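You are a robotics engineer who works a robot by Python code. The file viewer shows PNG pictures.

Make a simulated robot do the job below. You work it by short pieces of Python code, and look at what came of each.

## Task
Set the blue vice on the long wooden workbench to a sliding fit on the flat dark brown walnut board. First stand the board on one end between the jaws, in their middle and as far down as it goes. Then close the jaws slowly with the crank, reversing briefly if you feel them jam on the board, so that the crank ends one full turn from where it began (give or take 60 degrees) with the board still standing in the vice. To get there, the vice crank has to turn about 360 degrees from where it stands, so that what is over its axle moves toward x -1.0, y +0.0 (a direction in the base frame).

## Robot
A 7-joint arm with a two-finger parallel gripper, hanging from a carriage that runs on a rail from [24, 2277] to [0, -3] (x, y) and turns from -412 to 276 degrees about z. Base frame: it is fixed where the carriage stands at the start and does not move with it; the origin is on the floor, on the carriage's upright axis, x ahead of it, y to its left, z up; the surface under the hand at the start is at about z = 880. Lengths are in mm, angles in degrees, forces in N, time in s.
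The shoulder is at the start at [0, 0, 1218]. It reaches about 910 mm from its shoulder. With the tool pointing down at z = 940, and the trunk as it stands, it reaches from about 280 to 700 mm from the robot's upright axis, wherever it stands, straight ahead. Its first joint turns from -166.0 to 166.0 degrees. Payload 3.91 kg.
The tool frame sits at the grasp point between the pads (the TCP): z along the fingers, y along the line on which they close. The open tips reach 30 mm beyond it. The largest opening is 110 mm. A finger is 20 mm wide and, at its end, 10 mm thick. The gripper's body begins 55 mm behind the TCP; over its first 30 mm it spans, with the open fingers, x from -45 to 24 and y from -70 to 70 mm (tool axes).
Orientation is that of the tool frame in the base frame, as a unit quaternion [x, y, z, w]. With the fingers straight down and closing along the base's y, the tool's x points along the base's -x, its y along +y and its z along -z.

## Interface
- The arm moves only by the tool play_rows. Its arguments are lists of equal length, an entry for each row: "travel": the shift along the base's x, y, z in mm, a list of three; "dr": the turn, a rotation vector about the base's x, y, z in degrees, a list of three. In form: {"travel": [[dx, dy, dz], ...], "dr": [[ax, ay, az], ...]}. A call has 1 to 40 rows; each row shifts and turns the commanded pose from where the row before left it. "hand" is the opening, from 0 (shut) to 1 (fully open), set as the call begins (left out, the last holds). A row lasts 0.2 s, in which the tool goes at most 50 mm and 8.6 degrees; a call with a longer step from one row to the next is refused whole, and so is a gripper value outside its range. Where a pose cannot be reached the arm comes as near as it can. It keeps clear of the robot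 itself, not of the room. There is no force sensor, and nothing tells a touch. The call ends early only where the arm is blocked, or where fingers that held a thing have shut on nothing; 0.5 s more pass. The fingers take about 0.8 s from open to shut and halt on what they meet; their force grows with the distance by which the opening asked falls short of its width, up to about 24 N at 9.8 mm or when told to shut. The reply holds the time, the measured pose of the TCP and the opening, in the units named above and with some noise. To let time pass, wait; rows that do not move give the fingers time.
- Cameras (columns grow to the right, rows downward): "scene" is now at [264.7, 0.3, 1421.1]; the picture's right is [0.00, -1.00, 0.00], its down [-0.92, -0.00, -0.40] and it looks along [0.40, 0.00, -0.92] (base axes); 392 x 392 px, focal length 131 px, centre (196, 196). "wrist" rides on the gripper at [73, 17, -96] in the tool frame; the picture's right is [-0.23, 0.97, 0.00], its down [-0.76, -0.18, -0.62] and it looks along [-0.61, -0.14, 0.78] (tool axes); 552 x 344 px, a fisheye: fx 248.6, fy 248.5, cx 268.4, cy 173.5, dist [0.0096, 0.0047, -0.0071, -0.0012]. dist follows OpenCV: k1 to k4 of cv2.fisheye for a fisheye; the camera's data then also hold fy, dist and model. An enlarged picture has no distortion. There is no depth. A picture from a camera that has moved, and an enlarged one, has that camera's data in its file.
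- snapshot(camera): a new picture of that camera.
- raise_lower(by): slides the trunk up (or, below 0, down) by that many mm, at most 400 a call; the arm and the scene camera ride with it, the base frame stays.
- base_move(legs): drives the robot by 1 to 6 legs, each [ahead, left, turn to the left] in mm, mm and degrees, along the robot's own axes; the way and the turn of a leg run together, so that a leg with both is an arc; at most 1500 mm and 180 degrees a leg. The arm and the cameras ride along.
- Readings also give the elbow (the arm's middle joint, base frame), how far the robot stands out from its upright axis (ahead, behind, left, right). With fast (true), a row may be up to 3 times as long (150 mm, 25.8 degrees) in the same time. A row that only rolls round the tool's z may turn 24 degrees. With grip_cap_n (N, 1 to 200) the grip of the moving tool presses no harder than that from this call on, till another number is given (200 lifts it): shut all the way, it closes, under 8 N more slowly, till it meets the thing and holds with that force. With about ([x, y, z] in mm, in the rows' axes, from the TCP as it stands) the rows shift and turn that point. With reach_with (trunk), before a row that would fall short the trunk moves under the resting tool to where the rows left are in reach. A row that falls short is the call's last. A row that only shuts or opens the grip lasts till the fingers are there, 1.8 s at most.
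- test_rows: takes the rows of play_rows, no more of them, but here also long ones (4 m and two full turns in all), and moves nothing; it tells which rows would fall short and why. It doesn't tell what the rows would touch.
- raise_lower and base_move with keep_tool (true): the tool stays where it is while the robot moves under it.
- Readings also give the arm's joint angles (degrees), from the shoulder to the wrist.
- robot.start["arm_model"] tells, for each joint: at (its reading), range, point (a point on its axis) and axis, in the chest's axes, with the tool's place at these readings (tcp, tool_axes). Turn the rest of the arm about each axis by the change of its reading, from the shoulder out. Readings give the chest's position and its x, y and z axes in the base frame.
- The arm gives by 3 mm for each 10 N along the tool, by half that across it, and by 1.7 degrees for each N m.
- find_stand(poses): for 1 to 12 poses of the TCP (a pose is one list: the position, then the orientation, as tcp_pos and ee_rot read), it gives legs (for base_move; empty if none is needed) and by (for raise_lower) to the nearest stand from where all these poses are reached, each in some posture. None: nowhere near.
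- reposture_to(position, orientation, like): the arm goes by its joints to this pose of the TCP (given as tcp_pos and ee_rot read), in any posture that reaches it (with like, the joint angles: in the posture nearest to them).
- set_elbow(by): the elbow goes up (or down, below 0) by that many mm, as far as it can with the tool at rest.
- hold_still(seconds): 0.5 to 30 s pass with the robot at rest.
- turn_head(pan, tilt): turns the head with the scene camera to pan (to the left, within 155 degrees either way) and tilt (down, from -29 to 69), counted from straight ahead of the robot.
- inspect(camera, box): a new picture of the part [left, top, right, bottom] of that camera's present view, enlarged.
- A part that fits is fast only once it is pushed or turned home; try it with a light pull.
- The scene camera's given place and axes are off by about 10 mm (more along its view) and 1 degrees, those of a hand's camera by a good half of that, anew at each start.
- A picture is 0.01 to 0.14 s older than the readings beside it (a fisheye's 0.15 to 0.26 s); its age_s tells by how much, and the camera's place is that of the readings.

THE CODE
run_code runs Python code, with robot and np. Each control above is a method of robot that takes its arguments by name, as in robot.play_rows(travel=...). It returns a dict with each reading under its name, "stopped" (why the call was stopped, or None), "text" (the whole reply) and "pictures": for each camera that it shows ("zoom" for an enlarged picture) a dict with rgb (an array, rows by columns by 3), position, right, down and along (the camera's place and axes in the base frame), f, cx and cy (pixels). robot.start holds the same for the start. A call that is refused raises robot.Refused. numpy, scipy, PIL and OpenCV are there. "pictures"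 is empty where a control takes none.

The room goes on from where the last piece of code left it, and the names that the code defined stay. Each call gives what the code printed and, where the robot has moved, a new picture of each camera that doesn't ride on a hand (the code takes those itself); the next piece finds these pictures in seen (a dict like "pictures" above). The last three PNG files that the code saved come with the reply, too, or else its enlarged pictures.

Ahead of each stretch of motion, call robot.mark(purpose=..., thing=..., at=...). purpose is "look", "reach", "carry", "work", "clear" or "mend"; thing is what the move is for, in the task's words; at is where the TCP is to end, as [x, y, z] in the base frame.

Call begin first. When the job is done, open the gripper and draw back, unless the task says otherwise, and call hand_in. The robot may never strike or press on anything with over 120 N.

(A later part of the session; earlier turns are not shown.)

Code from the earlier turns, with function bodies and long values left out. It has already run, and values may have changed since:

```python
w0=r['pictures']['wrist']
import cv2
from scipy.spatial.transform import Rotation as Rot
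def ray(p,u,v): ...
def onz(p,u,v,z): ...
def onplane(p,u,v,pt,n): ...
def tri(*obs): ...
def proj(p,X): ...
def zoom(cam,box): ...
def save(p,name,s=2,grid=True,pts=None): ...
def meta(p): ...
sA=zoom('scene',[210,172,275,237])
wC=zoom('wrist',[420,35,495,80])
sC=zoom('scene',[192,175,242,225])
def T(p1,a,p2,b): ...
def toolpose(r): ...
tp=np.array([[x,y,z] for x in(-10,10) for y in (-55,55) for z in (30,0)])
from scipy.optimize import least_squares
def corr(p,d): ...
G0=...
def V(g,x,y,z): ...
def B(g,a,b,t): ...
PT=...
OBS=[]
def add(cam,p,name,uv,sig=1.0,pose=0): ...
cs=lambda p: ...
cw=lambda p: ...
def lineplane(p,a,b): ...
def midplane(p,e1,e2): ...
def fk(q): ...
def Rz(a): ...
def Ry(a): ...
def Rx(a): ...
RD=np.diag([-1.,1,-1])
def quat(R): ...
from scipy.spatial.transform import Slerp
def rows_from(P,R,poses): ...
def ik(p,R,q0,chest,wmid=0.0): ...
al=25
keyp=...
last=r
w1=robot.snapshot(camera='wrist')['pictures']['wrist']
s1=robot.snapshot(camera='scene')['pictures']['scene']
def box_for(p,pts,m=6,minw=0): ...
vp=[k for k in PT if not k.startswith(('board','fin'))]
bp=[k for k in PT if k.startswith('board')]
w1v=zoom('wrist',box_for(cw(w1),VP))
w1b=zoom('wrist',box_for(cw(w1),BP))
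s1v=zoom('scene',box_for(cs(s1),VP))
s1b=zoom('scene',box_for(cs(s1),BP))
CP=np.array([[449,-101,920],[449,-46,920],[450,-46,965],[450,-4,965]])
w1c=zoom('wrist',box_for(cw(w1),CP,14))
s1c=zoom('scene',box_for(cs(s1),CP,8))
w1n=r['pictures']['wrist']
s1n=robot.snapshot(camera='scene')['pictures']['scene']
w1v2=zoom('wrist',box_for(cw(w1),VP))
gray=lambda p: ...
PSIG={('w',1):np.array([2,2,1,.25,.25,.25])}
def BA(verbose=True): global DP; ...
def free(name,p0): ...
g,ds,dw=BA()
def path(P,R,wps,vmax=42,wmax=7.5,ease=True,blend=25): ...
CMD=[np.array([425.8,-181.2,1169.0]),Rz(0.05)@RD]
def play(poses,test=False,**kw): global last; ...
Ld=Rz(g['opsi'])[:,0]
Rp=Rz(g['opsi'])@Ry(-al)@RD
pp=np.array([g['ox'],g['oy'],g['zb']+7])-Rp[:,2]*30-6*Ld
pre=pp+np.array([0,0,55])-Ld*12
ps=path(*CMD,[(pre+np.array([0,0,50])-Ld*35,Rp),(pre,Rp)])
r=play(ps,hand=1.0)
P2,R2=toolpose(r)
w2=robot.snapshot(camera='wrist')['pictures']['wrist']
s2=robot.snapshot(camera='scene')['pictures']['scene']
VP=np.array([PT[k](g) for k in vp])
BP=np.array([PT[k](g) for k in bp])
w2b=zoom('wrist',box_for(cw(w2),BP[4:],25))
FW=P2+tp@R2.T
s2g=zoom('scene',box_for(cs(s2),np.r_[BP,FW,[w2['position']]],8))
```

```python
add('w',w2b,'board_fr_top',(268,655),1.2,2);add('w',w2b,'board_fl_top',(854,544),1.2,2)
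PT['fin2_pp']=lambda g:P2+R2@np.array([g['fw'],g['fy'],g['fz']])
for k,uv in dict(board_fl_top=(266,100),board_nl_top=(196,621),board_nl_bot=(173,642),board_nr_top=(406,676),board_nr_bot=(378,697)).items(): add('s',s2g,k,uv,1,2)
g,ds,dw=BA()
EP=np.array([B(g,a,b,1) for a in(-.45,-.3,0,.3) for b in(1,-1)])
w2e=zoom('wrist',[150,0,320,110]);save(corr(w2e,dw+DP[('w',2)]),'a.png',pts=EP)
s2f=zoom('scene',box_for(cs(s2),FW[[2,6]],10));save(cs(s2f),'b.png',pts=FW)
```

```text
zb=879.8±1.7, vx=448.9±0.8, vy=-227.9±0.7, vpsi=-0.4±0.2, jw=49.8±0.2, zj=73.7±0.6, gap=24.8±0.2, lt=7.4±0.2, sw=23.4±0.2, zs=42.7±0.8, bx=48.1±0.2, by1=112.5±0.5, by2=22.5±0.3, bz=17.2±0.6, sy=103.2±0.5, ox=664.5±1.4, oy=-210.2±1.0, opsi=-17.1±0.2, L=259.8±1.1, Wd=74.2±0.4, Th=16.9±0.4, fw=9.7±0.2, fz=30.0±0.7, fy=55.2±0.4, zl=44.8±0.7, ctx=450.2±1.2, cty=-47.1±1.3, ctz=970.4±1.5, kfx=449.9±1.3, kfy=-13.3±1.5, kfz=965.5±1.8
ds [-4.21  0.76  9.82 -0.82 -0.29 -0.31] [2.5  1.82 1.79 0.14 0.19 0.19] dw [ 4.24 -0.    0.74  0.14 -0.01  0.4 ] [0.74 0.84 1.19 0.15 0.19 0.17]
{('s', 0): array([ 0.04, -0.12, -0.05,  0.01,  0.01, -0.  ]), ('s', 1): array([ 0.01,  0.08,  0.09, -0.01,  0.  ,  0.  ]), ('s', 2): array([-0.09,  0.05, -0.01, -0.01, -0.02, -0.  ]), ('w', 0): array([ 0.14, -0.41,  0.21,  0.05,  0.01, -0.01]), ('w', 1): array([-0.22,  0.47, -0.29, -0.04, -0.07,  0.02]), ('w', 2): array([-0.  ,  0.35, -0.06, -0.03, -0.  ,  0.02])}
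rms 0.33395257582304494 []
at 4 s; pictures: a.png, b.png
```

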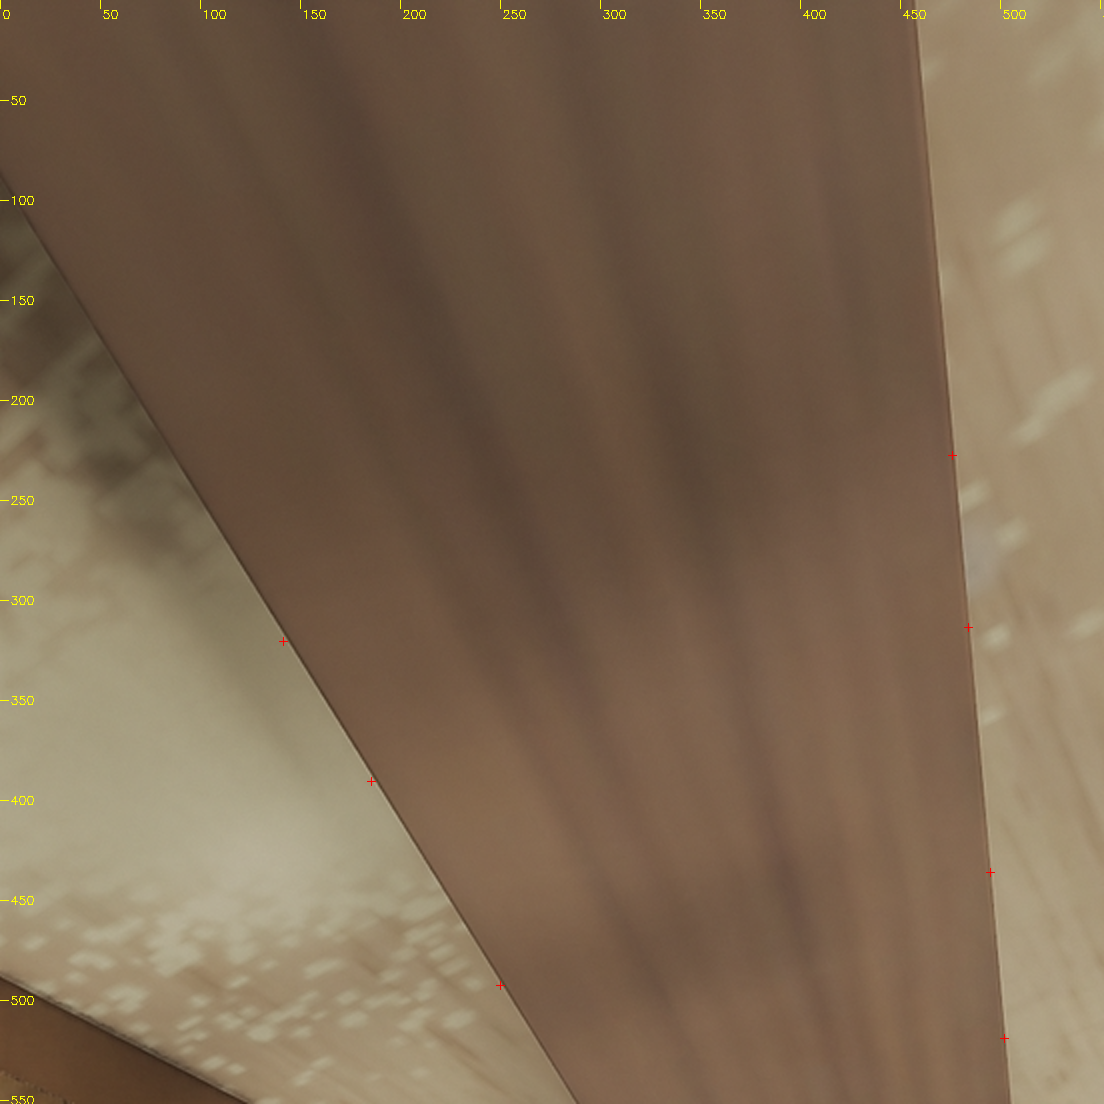

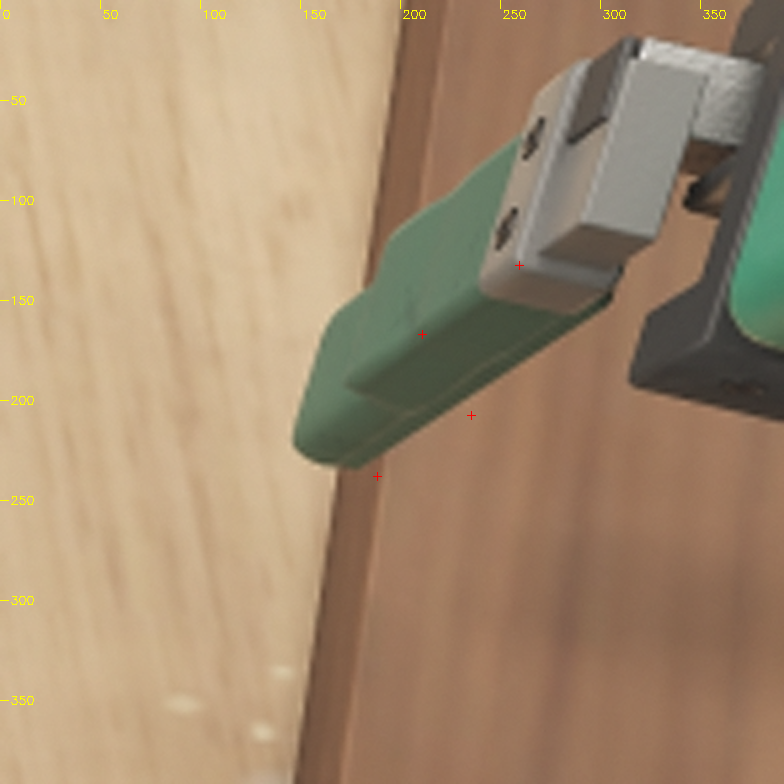

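```python
print(s2f['f'],P2,w2['position']-R2@np.array([73,17,-96]))
add('s',s2f,'fin2_pp',(358,468),3,2)
g,ds,dw=BA()
Ld=Rz(g['opsi'])[:,0];Rp=Rz(g['opsi'])@Ry(-al)@RD
pp=np.array([g['ox'],g['oy'],g['zb']+6.3])-Rp[:,2]*30-5*Ld
print(pp,[ (pp+Rp@np.array([x,0,30]))[2] for x in(-10,10)])
print(play([(pp,Rp)]+[(p,r_) for _,p,r_ in keyp[2:]],test=True))
```

```text
2102.5 [ 633.5 -200.4  971.7] [ 634.33 -198.76  972.  ]
zb=881.3±1.4, vx=448.5±0.7, vy=-228.5±0.6, vpsi=-0.4±0.2, jw=49.6±0.2, zj=73.4±0.6, gap=24.7±0.2, lt=7.4±0.2, sw=23.3±0.2, zs=42.5±0.8, bx=47.9±0.2, by1=111.9±0.4, by2=22.3±0.3, bz=17.1±0.6, sy=102.7±0.4, ox=663.2±1.1, oy=-210.9±0.9, opsi=-17.1±0.2, L=258.8±0.9, Wd=73.8±0.3, Th=16.8±0.4, fw=9.7±0.2, fz=30.1±0.7, fy=55.3±0.4, zl=44.7±0.7, ctx=449.7±1.0, cty=-48.6±1.0, ctz=971.4±1.4, kfx=449.4±1.2, kfy=-15.0±1.2, kfz=966.6±1.6
ds [-2.18  1.06 11.03 -0.8  -0.27 -0.33] [2.2  1.77 1.66 0.13 0.19 0.18] dw [ 4.03  0.17  0.77  0.11 -0.09  0.37] [0.75 0.86 1.2  0.14 0.19 0.16]
{('s', 0): array([-0.16, -0.13, -0.  ,  0.01, -0.02, -0.01]), ('s', 1): array([ 0.12,  0.08,  0.06, -0.01,  0.01, -0.01]), ('s', 2): array([ 0.01,  0.06, -0.02, -0.01, -0.  ,  0.01]), ('w', 0): array([ 0.48, -0.64,  0.15,  0.07,  0.04, -0.01]), ('w', 1): array([-0.49,  0.23, -0.07, -0.02, -0.05,  0.01]), ('w', 2): array([-0.29,  0.61, -0.11, -0.06, -0.03,  0.03])}
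rms 0.3392164718355215 []
[ 646.31 -205.71  914.76] [np.float64(891.7981991766724), np.float64(883.3458339418584)]
every row is in reach
at 4 s; pictures: scene
```

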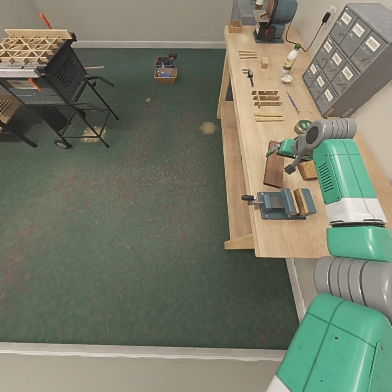

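```python
pp=pp+np.array([0,-0.8,-1.0])
robot.mark(purpose='reach',thing='flat dark brown walnut board',at=[float(v) for v in pp])
r=play(path(*CMD,[(pp,Rp,22)]))
if r['stopped'] is None:
    r=play([(pp,Rp)],hand=0.0)
P3,R3=toolpose(r)
w3=robot.snapshot(camera='wrist')['pictures']['wrist']
BP=np.array([PT[k](g) for k in bp])
BOX=box_for(cw(w3),BP[4:],25);print(BOX)
w3b=zoom('wrist',BOX)
save(cw(w3),'a.png',pts=BP);save(cw(w3b),'b.png',pts=BP[4:])
```

```text
time_s: 5.0
tcp_pos: [645.9, -206.6, 912.5]
ee_rot: [0.145, 0.966, -0.032, 0.214]
grip_width: 110.1
joint angles: [55.3, 73.3, -77.6, 49.2, 64.8, -63.5, 10.6]
elbow: [226.2, -102.9, 1122.8]
joints allow a turn about the tool's z of: [170.0, -180.0]
trunk travel left (down, up): [-140.0, 440.0]
robot x, y, heading: [1.8, 157.4, 0.1]
stands out: [683.0, 99.0, 99.0, 437.0]
chest position: [1.6, 159.8, 1218.2]
chest axes: [[1.0, 0.001, 0.0], [-0.001, 1.0, 0.0], [0.0, 0.0, 1.0]]
head pan, tilt: [0.2, 66.6]
err [-0.41 -0.09 -1.26] [0.02 0.01 0.03]
time_s: 6.0
tcp_pos: [645.3, -206.2, 913.7]
ee_rot: [0.145, 0.966, -0.032, 0.214]
grip_width: 74.7
joint angles: [55.4, 73.3, -77.6, 49.4, 64.8, -63.6, 10.7]
elbow: [226.2, -102.9, 1122.8]
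joints allow a turn about the tool's z of: [170.0, -180.0]
trunk travel left (down, up): [-140.0, 440.0]
robot x, y, heading: [1.8, 157.4, 0.1]
stands out: [678.0, 98.0, 99.0, 420.0]
chest position: [1.7, 159.8, 1218.2]
chest axes: [[1.0, 0.001, 0.0001], [-0.001, 1.0, 0.0], [-0.0001, 0.0, 1.0]]
head pan, tilt: [0.2, 66.6]
err [-1.01  0.31 -0.06] [0.02 0.01 0.03]
[np.float64(233.11540211631961), np.float64(174.56238422149835), np.float64(353.56963262934187), np.float64(251.04380099586393)]
at 6 s; pictures: scene, a.png, b.png
```

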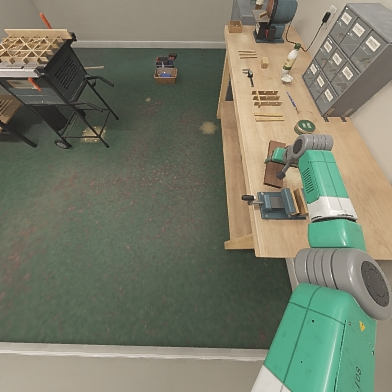

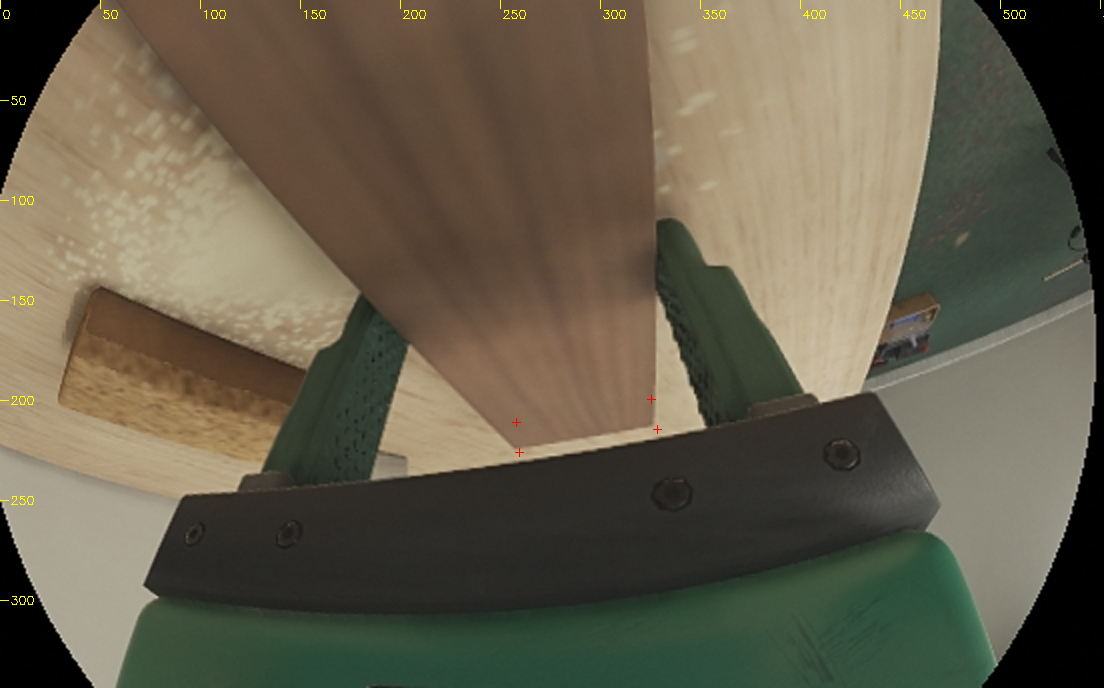

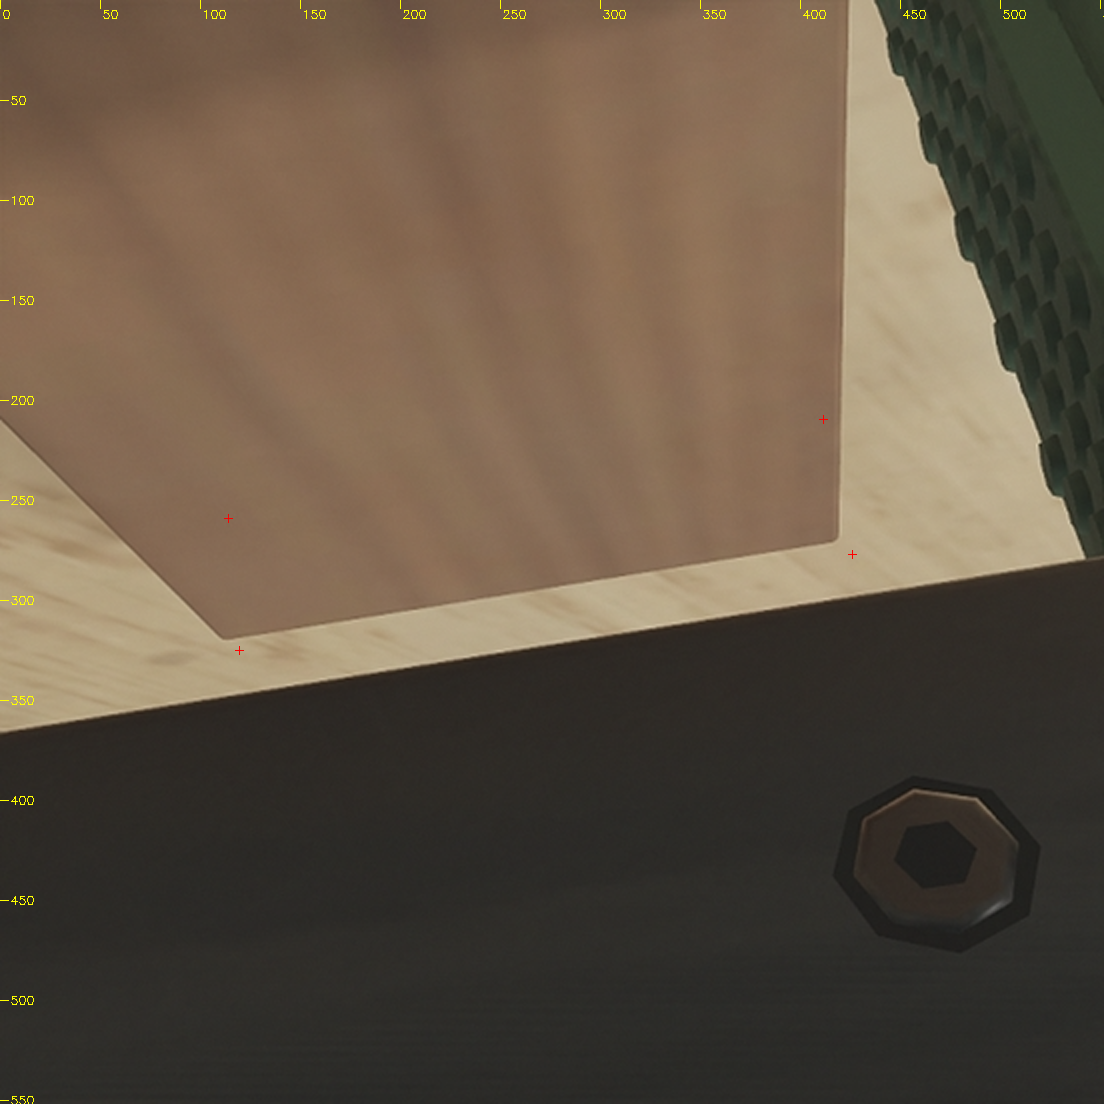

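```python
G0['zb']=(880,0.7);G0['Wd']=(74.6,0.4)
g,ds,dw=BA()
BP=np.array([PT[k](g) for k in bp]);VP=np.array([PT[k](g) for k in vp])
Pg=pp+np.array([-0.3,0.1,-0.2])
cB=Rp.T@(BP.mean(0)-Pg);print('centre in tool',cB);cB[1]=0
RBt=Rp.T@Rz(g['opsi'])
half=np.array([g['L'],g['Wd'],g['Th']])/2
def board_pts(P,R,n=2):
    loc=np.array([[a,b,c] for a in np.linspace(-1,1,n) for b in(1,-1) for c in(1,-1)])*half
    return P+(cB+loc@RBt.T)@R.T
Rl=Rz(g['vpsi'])@Rx(-(90-al))@Rz(90)@RD
pl=V(g,0,g['gap']/2-0.5,g['zs']+half[0])-Rl@cB
over=pl+[0,0,g['zj']-g['zs']+14]
print(pl,over,board_pts(over,Rl))
SL=Slerp([0,1],Rot.from_matrix([Rp,Rl]))
wps=[(pp+[0,0,45],Rp,25),(np.array([625,-203,1030.]),SL(.15).as_matrix()),(np.array([560,-198,1110.]),SL(.5).as_matrix()),(over+[22,0,20],SL(.88).as_matrix()),(over,Rl)]
ps=path(*CMD,wps,wmax=7.5)
for p,r_ in ps:
    b=board_pts(p,r_);i=b[:,2].argmin();j=b[:,2].argmax();print(p,b[i],b[j])
print(len(ps),play(ps+[(pl,Rl)],test=True))
```

```text
zb=880.1±0.6, vx=448.7±0.6, vy=-228.5±0.6, vpsi=-0.5±0.2, jw=49.7±0.1, zj=73.8±0.5, gap=24.7±0.2, lt=7.4±0.2, sw=23.4±0.2, zs=42.8±0.8, bx=48.0±0.2, by1=112.1±0.4, by2=22.3±0.3, bz=17.2±0.6, sy=102.9±0.4, ox=664.0±0.9, oy=-211.1±0.9, opsi=-17.2±0.2, L=259.5±0.8, Wd=74.2±0.2, Th=16.9±0.4, fw=9.7±0.2, fz=30.2±0.6, fy=55.4±0.4, zl=45.0±0.7, ctx=450.1±0.9, cty=-48.1±1.0, ctz=970.6±0.9, kfx=449.9±1.1, kfy=-14.4±1.1, kfz=965.7±1.2
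ds [-3.25  0.79 10.82 -0.8  -0.24 -0.28] [2.1  1.75 1.63 0.13 0.19 0.17] dw [ 4.31  0.01  0.75  0.12 -0.16  0.39] [0.71 0.79 1.11 0.14 0.17 0.16]
{('s', 0): array([-0.07, -0.11, -0.02,  0.  , -0.  , -0.01]), ('s', 1): array([ 0.05,  0.05,  0.07, -0.01,  0.01, -0.01]), ('s', 2): array([-0.01,  0.06, -0.02, -0.01, -0.01,  0.01]), ('w', 0): array([ 0.42, -0.53,  0.07,  0.06,  0.03, -0.01]), ('w', 1): array([-0.31,  0.34,  0.01, -0.03, -0.04,  0.02]), ('w', 2): array([-0.26,  0.48, -0.07, -0.05, -0.03,  0.02])}
rms 0.3514465004685738 []
centre in tool [-6.3   0.78 30.53]
[ 449.   -191.6  1071.23] [ 449.   -191.6  1116.27] [[ 411.65 -207.84 1227.37]
 [ 411.51 -224.73 1227.37]
 [ 485.8  -208.47 1227.45]
 [ 485.66 -225.37 1227.45]
 [ 411.91 -207.84  967.87]
 [ 411.77 -224.74  967.87]
 [ 486.06 -208.48  967.94]
 [ 485.92 -225.37  967.94]]
[ 646.31 -206.51  925.72] [ 551.06 -138.27  892.27] [ 551.06 -138.27  909.16]
[ 646.02 -206.46  949.72] [ 550.78 -138.23  916.27] [ 550.78 -138.23  933.17]
[ 641.45 -205.71  974.98] [ 792.61 -207.99  934.3 ] [ 523.94 -214.5   964.35]
[ 633.62 -204.42 1001.19] [ 780.92 -197.69  948.6 ] [ 516.73 -222.73 1000.6 ]
[ 625.47 -203.19 1025.65] [ 767.3  -188.51  961.03] [ 510.72 -230.32 1035.51]
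[ 615.77 -202.29 1041.36] [ 750.61 -180.84  964.78] [ 504.67 -237.4  1061.94]
[ 605.52 -201.5  1053.98] [ 731.95 -174.56  965.69] [ 499.5  -243.62 1085.36]
[ 595.27 -200.71 1066.59] [ 712.01 -169.66  967.03] [ 495.68 -248.78 1108.69]
[ 585.02 -199.92 1079.21] [ 690.94 -166.2   968.98] [ 493.13 -252.76 1131.78]
[ 574.77 -199.14 1091.83] [ 668.91 -164.22  971.72] [ 491.71 -255.51 1154.46]
[ 564.46 -198.34 1104.24] [ 646.03 -163.74  975.19] [ 491.23 -256.95 1176.36]
[ 552.75 -197.48 1112.07] [ 621.19 -164.67  975.15] [ 490.2  -256.99 1192.97]
[ 539.84 -196.55 1115.95] [ 594.76 -167.01  972.36] [ 488.64 -255.62 1204.76]
[ 526.92 -195.62 1119.76] [ 568.15 -170.76  970.81] [ 487.56 -252.91 1215.52]
[ 513.99 -194.69 1123.58] [ 541.6  -175.86  970.64] [ 486.8  -248.89 1225.18]
[ 501.06 -193.76 1127.4 ] [ 515.3  -182.2   971.93] [ 486.16 -243.61 1233.66]
[ 488.14 -192.83 1131.21] [ 489.48 -189.67  974.7 ] [ 485.45 -237.13 1240.89]
[ 475.35 -191.95 1134.39] [ 464.48 -198.19  978.35] [ 484.61 -229.59 1246.18]
[ 464.18 -191.6  1130.07] [ 441.96 -208.1   975.98] [ 484.95 -221.58 1242.62]
[ 454.06 -191.6  1120.87] [ 421.54 -219.05  970.22] [ 485.71 -213.04 1232.84]
[ 449.   -191.6  1116.27] [ 411.91 -207.84  967.87] [ 485.8  -208.47 1227.45]
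21 every row is in reach
at 6 s; pictures: scene
```

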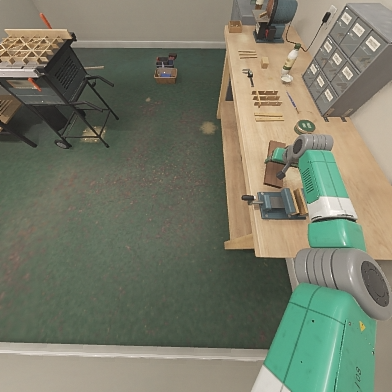

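```python
robot.mark(purpose='carry',thing='flat dark brown walnut board',at=[float(v) for v in pl])
r=play(ps);P4,R4=toolpose(r)
w4=robot.snapshot(camera='wrist')['pictures']['wrist'];s4=robot.snapshot(camera='scene')['pictures']['scene']
w4b=zoom('wrist',BOX)
bb=board_pts(*CMD)
s4v=zoom('scene',box_for(cs(s4),np.r_[VP[4:16],bb[4:]],6))
save(cw(w4),'a.png',pts=np.r_[bb[4:],VP]);save(cw(w4b),'b.png',pts=bb[4:]);save(cs(s4v),'c.png',pts=np.r_[bb[4:],VP])
```

```text
time_s: 10.6
tcp_pos: [447.1, -192.1, 1115.8]
ee_rot: [-0.594, 0.6, -0.375, -0.383]
grip_width: 74.7
joint angles: [67.9, 111.9, -110.9, 106.4, 54.1, -104.5, -53.2]
elbow: [161.5, -136.5, 1340.5]
joints allow a turn about the tool's z of: [230.0, -30.0]
trunk travel left (down, up): [-140.0, 440.0]
robot x, y, heading: [1.8, 157.4, 0.1]
stands out: [504.0, 94.0, 94.0, 384.0]
chest position: [0.6, 158.3, 1217.3]
chest axes: [[1.0, 0.001, -0.0002], [-0.001, 1.0, 0.0001], [0.0002, -0.0001, 1.0]]
head pan, tilt: [0.2, 66.6]
err [-1.9  -0.5  -0.47] [ 0.18  0.28 -0.27]
at 11 s; pictures: scene, a.png, b.png, c.png
```

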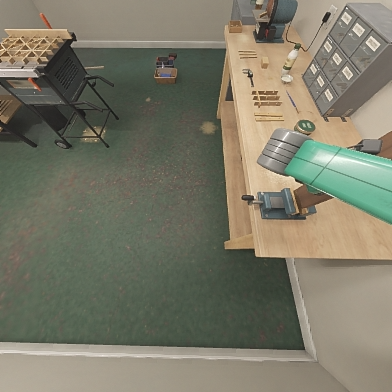

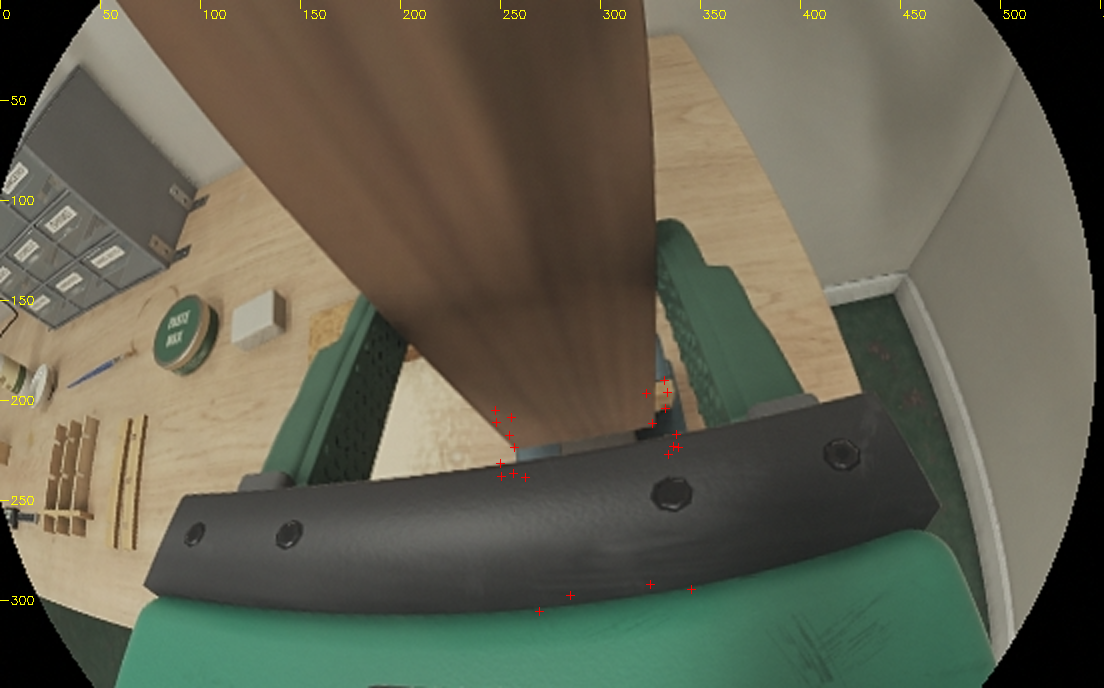

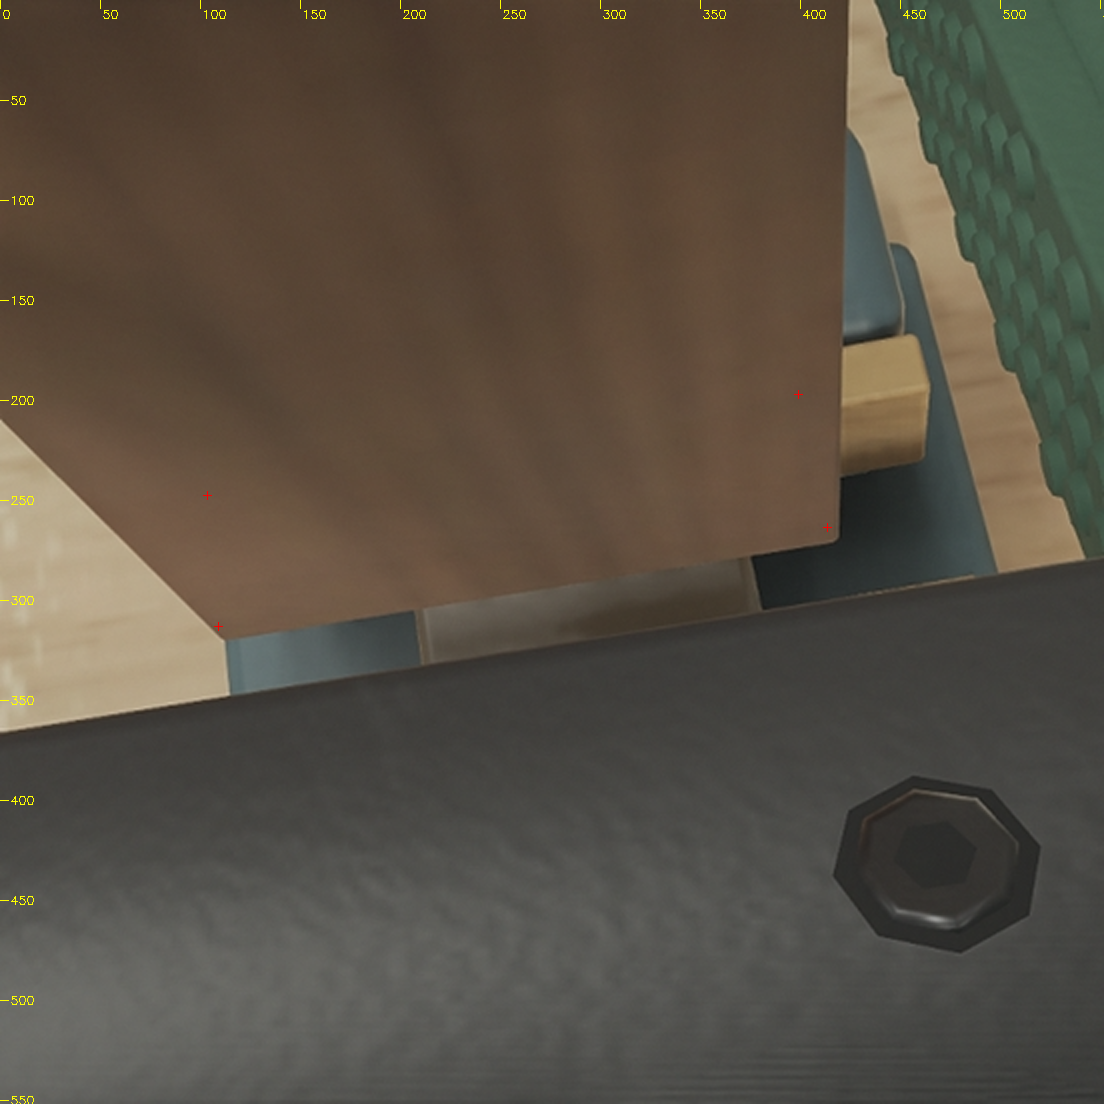

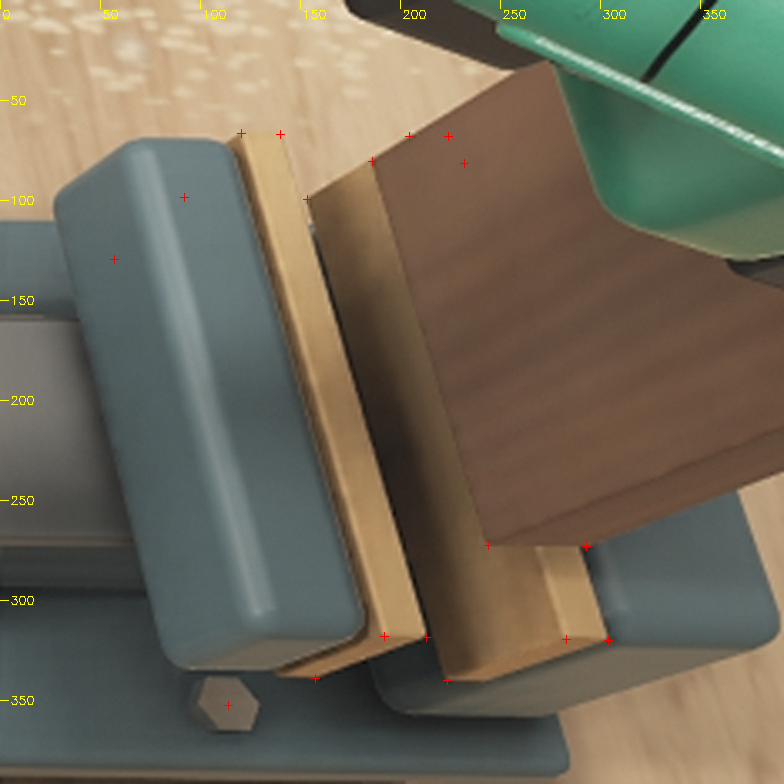

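```python
for k,uv in dict(fx_near_ly=(916,333),fx_near_hy=(930,386),fx_near_bot=(925,460),mv_near_ly=(976,574)).items(): add('w',w4b,k,uv,1.5,4)
for k,uv in dict(bolt_nr=(228,705),mv_far_ly=(281,132),mv_near_ly=(427,637),mv_near_hy=(384,636),fx_near_hy=(566,639),fx_near_ly=(609,640),fx_near_bot=(448,680),fx_far_bot=(307,200)).items(): add('s',s4v,k,uv,1.2,4)
free('h1',bb[4]);free('h2',bb[6])
add('w',w4b,'h1',(839,540),1.2,4);add('w',w4b,'h2',(224,640),1.2,4);add('s',s4v,'h1',(487,544),1.2,4);add('s',s4v,'h2',(372,162),1.2,4)
g4,ds4,dw4=BA()
print(bb[4],bb[6])
for k in('h1','h2'): print(k,PT[k](g4),Rz(-g4['vpsi'])@(PT[k](g4)-V(g4,0,0,0)))
```

```text
zb=880.0±0.6, vx=448.7±0.6, vy=-228.6±0.6, vpsi=-0.7±0.2, jw=49.7±0.1, zj=74.0±0.5, gap=24.7±0.2, lt=7.4±0.1, sw=23.3±0.2, zs=42.9±0.8, bx=48.0±0.2, by1=112.1±0.4, by2=22.3±0.3, bz=17.3±0.5, sy=102.9±0.4, ox=663.7±0.9, oy=-212.0±0.8, opsi=-17.4±0.2, L=259.0±0.8, Wd=74.1±0.2, Th=16.9±0.4, fw=9.7±0.2, fz=30.0±0.6, fy=55.4±0.4, zl=45.1±0.6, ctx=451.0±0.9, cty=-48.2±0.9, ctz=970.3±0.9, kfx=450.8±1.1, kfy=-14.5±1.1, kfz=965.4±1.2, h1x=414.1±0.7, h1y=-207.3±1.0, h1z=967.6±1.9, h2x=487.9±0.8, h2y=-207.2±0.9, h2z=969.6±1.7
ds [-4.91 -1.45 11.72 -0.93 -0.06 -0.11] [2.03 1.71 1.59 0.12 0.18 0.16] dw [ 3.93  0.38  1.65  0.19 -0.41  0.54] [0.77 0.72 1.12 0.13 0.17 0.16]
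{('s', 0): array([ 0.05,  0.11, -0.1 , -0.01,  0.01, -0.  ]), ('s', 1): array([ 0.15, -0.01,  0.16,  0.  ,  0.  ,  0.01]), ('s', 2): array([-0.02,  0.04,  0.  , -0.  , -0.01,  0.01]), ('s', 4): array([-0.23, -0.15, -0.03, -0.  , -0.01, -0.02]), ('w', 0): array([ 1.14, -0.65, -0.7 ,  0.08,  0.13, -0.04]), ('w', 1): array([ 0.46,  0.57, -0.5 , -0.02,  0.06,  0.01]), ('w', 2): array([-0.09,  0.48, -0.19, -0.05, -0.01,  0.02]), ('w', 4): array([-0.87,  0.07,  1.66, -0.01, -0.16,  0.04])}
rms 0.6048758499480098 [('w', 4, 'fx_near_bot', array([-1.84,  0.38])), ('s', 4, 'h1', array([-2.13, -3.66])), ('s', 4, 'h2', array([-0.97, -4.85]))]
[ 411.91 -207.84  967.87] [ 486.06 -208.48  967.94]
h1 [ 414.09 -207.33  967.6 ] [-34.85  20.83  87.6 ]
h2 [ 487.87 -207.25  969.6 ] [38.92 21.79 89.59]
at 11 s; pictures: none, as the robot has not moved
```

```python
OBS[:]=[o for o in OBS if not(o[5]==4 and (o[0]=='w' or o[2] in('h1','h2')))]
for k in list(G0):
    if k[:2] in('h1','h2'): del G0[k]
pl2=pl+np.array([0,-1.0,-0.7])
robot.mark(purpose='carry',thing='flat dark brown walnut board',at=[float(v) for v in pl2])
fr=np.cumsum([4,7,8,8,7,5,3,2,1.7]);fr/=fr[-1]
r=play([(over+(pl2-over)*f,Rl) for f in fr]+[(pl2,Rl)])
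w5=robot.snapshot(camera='wrist')['pictures']['wrist'];s5=robot.snapshot(camera='scene')['pictures']['scene']
w5b=zoom('wrist',[235,160,375,250]);w5c=zoom('wrist',BOX)
bb=board_pts(*CMD)
s5v=zoom('scene',box_for(cs(s5),np.r_[VP[4:16],bb[4:]],6))
print(w5['position']-toolpose(r)[1]@np.array([73,17,-96]))
save(cw(w5b),'a.png',pts=np.r_[bb[4:],VP]);save(cw(w5c),'b.png');save(cs(s5v),'c.png',pts=np.r_[bb[4:]])
```

```text
time_s: 12.9
tcp_pos: [448.7, -194.0, 1071.2]
ee_rot: [-0.595, 0.596, -0.38, -0.383]
grip_width: 74.7
joint angles: [66.6, 107.5, -114.6, 105.9, 50.0, -104.0, -50.2]
elbow: [168.8, -142.2, 1311.9]
joints allow a turn about the tool's z of: [230.0, -60.0]
trunk travel left (down, up): [-140.0, 440.0]
robot x, y, heading: [1.8, 157.4, 0.1]
stands out: [503.0, 94.0, 94.0, 385.0]
chest position: [0.8, 158.2, 1217.3]
chest axes: [[1.0, 0.001, 0.0001], [-0.001, 1.0, 0.0], [-0.0001, 0.0, 1.0]]
head pan, tilt: [0.2, 66.6]
err [-0.3  -1.4   0.67] [-0.29  0.16  0.29]
[ 449.2  -193.65 1069.61]
at 13 s; pictures: scene, a.png, b.png, c.png
```

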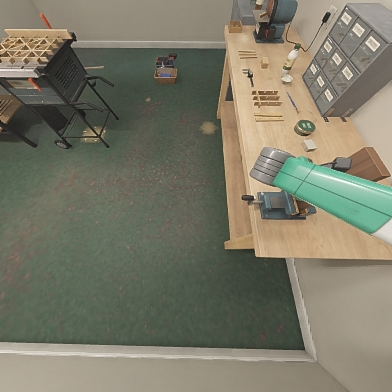

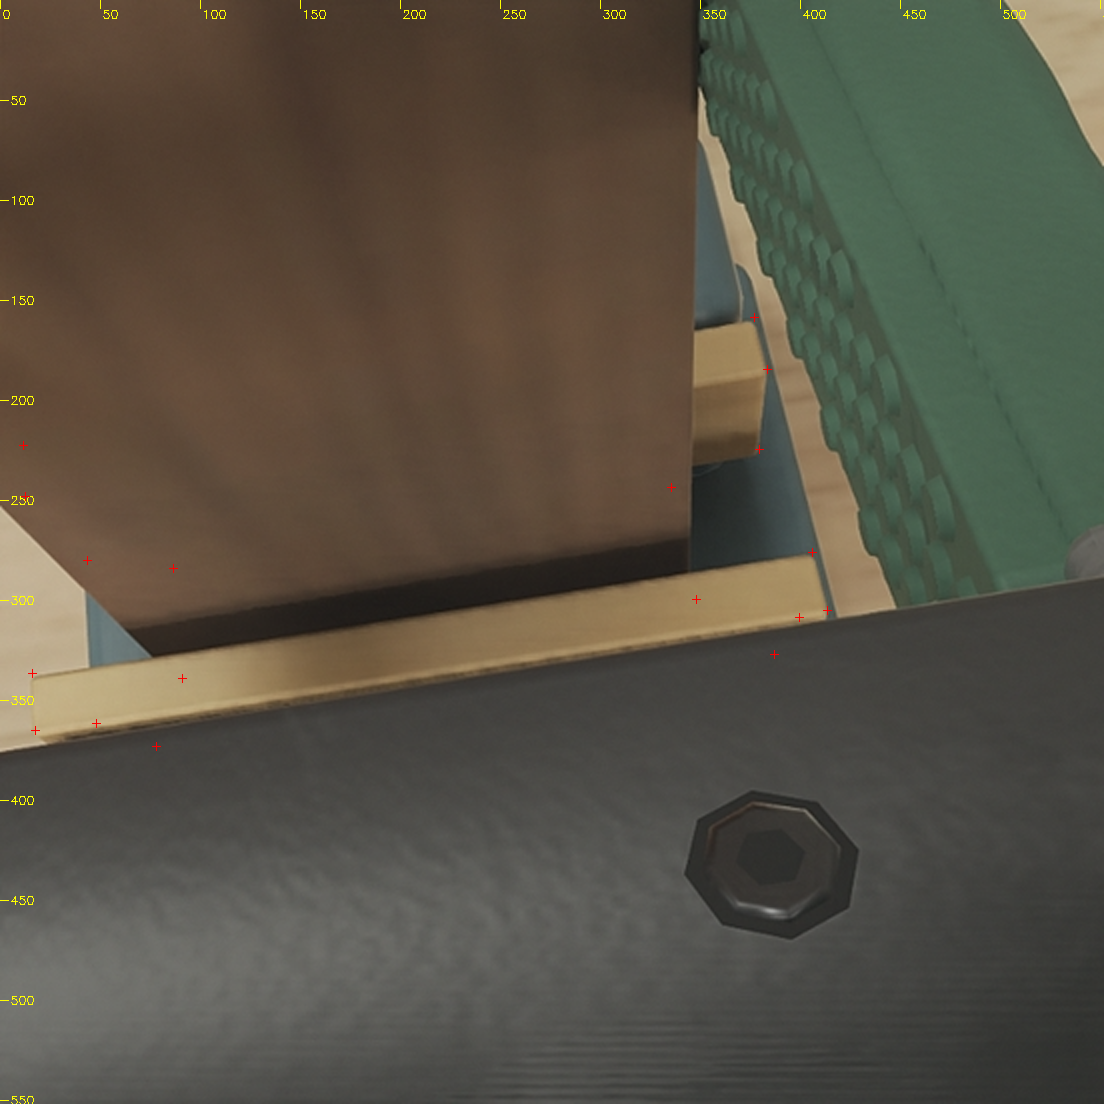

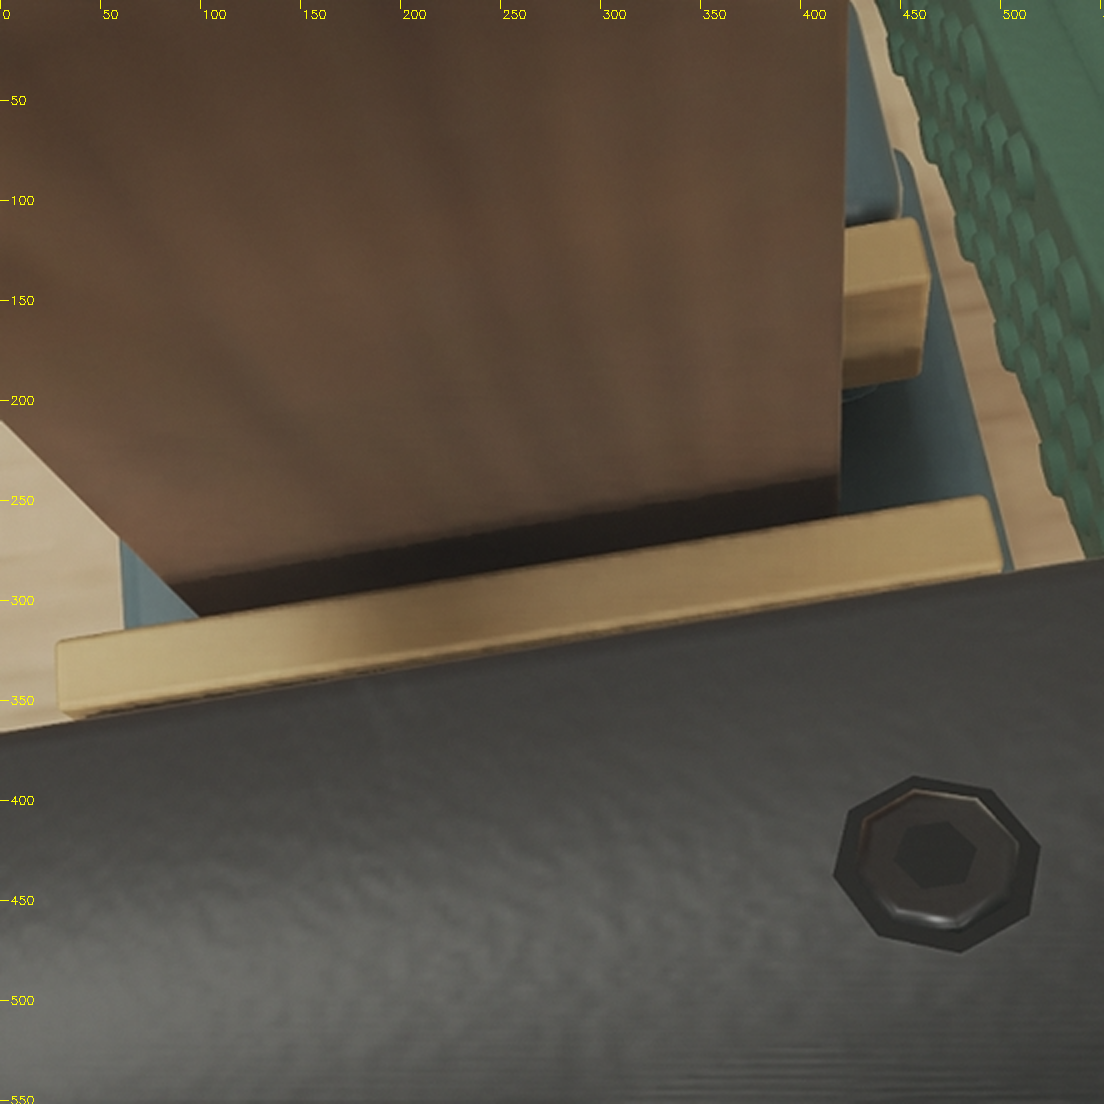

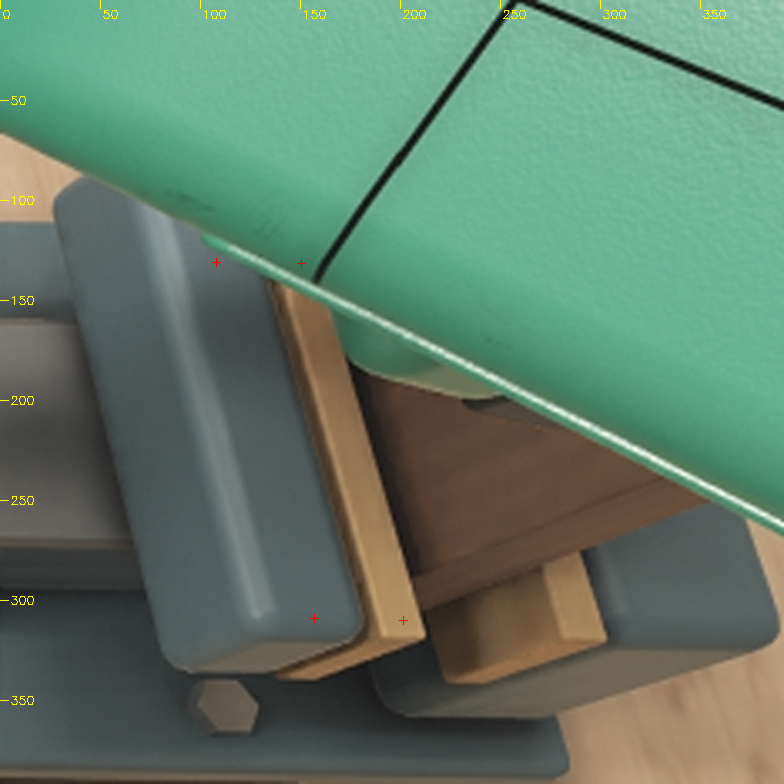

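```python
pl3=pl2+np.array([0,0,-1.5])
s5t=zoom('scene',[330,135,392,197])
robot.mark(purpose='carry',thing='flat dark brown walnut board',at=[float(v) for v in pl3])
r=play([(pl3,Rl),(pl3,Rl)])
w6c=zoom('wrist',BOX);s6t=zoom('scene',[330,135,392,197])
print(w6c['position']-toolpose(r)[1]@np.array([73,17,-96]))
def lk(a,b,pts,win=41):
    p=np.array(pts,np.float32)[:,None]/2
    q,st,_=cv2.calcOpticalFlowPyrLK(cv2.cvtColor(a['rgb'],cv2.COLOR_RGB2GRAY),cv2.cvtColor(b['rgb'],cv2.COLOR_RGB2GRAY),p,None,winSize=(win,win),maxLevel=1)
    return (q-p)[:,0]
print(lk(w5c,w6c,[(916,220),(985,497),(58,642)],25))
X=np.array([PT[k](g) for k in('fx_near_ly','mv_near_ly','mv_far_ly')])
print('free would be',proj(cw(w5c),X+[0,0,1.5])-proj(cw(w5c),X))
save(cs(s5t),'a.png',pts=bb[:4]);save(cs(s6t),'b.png',pts=bb[:4]);save(w6c,'c.png')
```

```text
time_s: 13.4
tcp_pos: [449.0, -193.9, 1071.2]
ee_rot: [-0.595, 0.596, -0.379, -0.384]
grip_width: 74.7
joint angles: [66.5, 107.5, -114.6, 105.8, 50.0, -104.1, -50.3]
elbow: [168.8, -142.2, 1311.9]
joints allow a turn about the tool's z of: [230.0, -60.0]
trunk travel left (down, up): [-140.0, 440.0]
robot x, y, heading: [1.8, 157.4, 0.1]
stands out: [504.0, 94.0, 94.0, 385.0]
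chest position: [1.0, 158.1, 1217.4]
chest axes: [[1.0, 0.001, 0.0002], [-0.001, 1.0, -0.0001], [-0.0002, 0.0001, 1.0]]
head pan, tilt: [0.2, 66.6]
err [ 0.   -1.3   2.17] [-0.29  0.3   0.21]
[ 450.16 -192.38 1070.07]
[[ 0.48 -0.44]
 [ 0.47 -0.52]
 [ 0.44 -0.2 ]]
free would be [[ 0.23 -2.91]
 [ 0.45 -2.27]
 [-2.2  -1.72]]
at 13 s; pictures: scene, a.png, b.png, c.png
```

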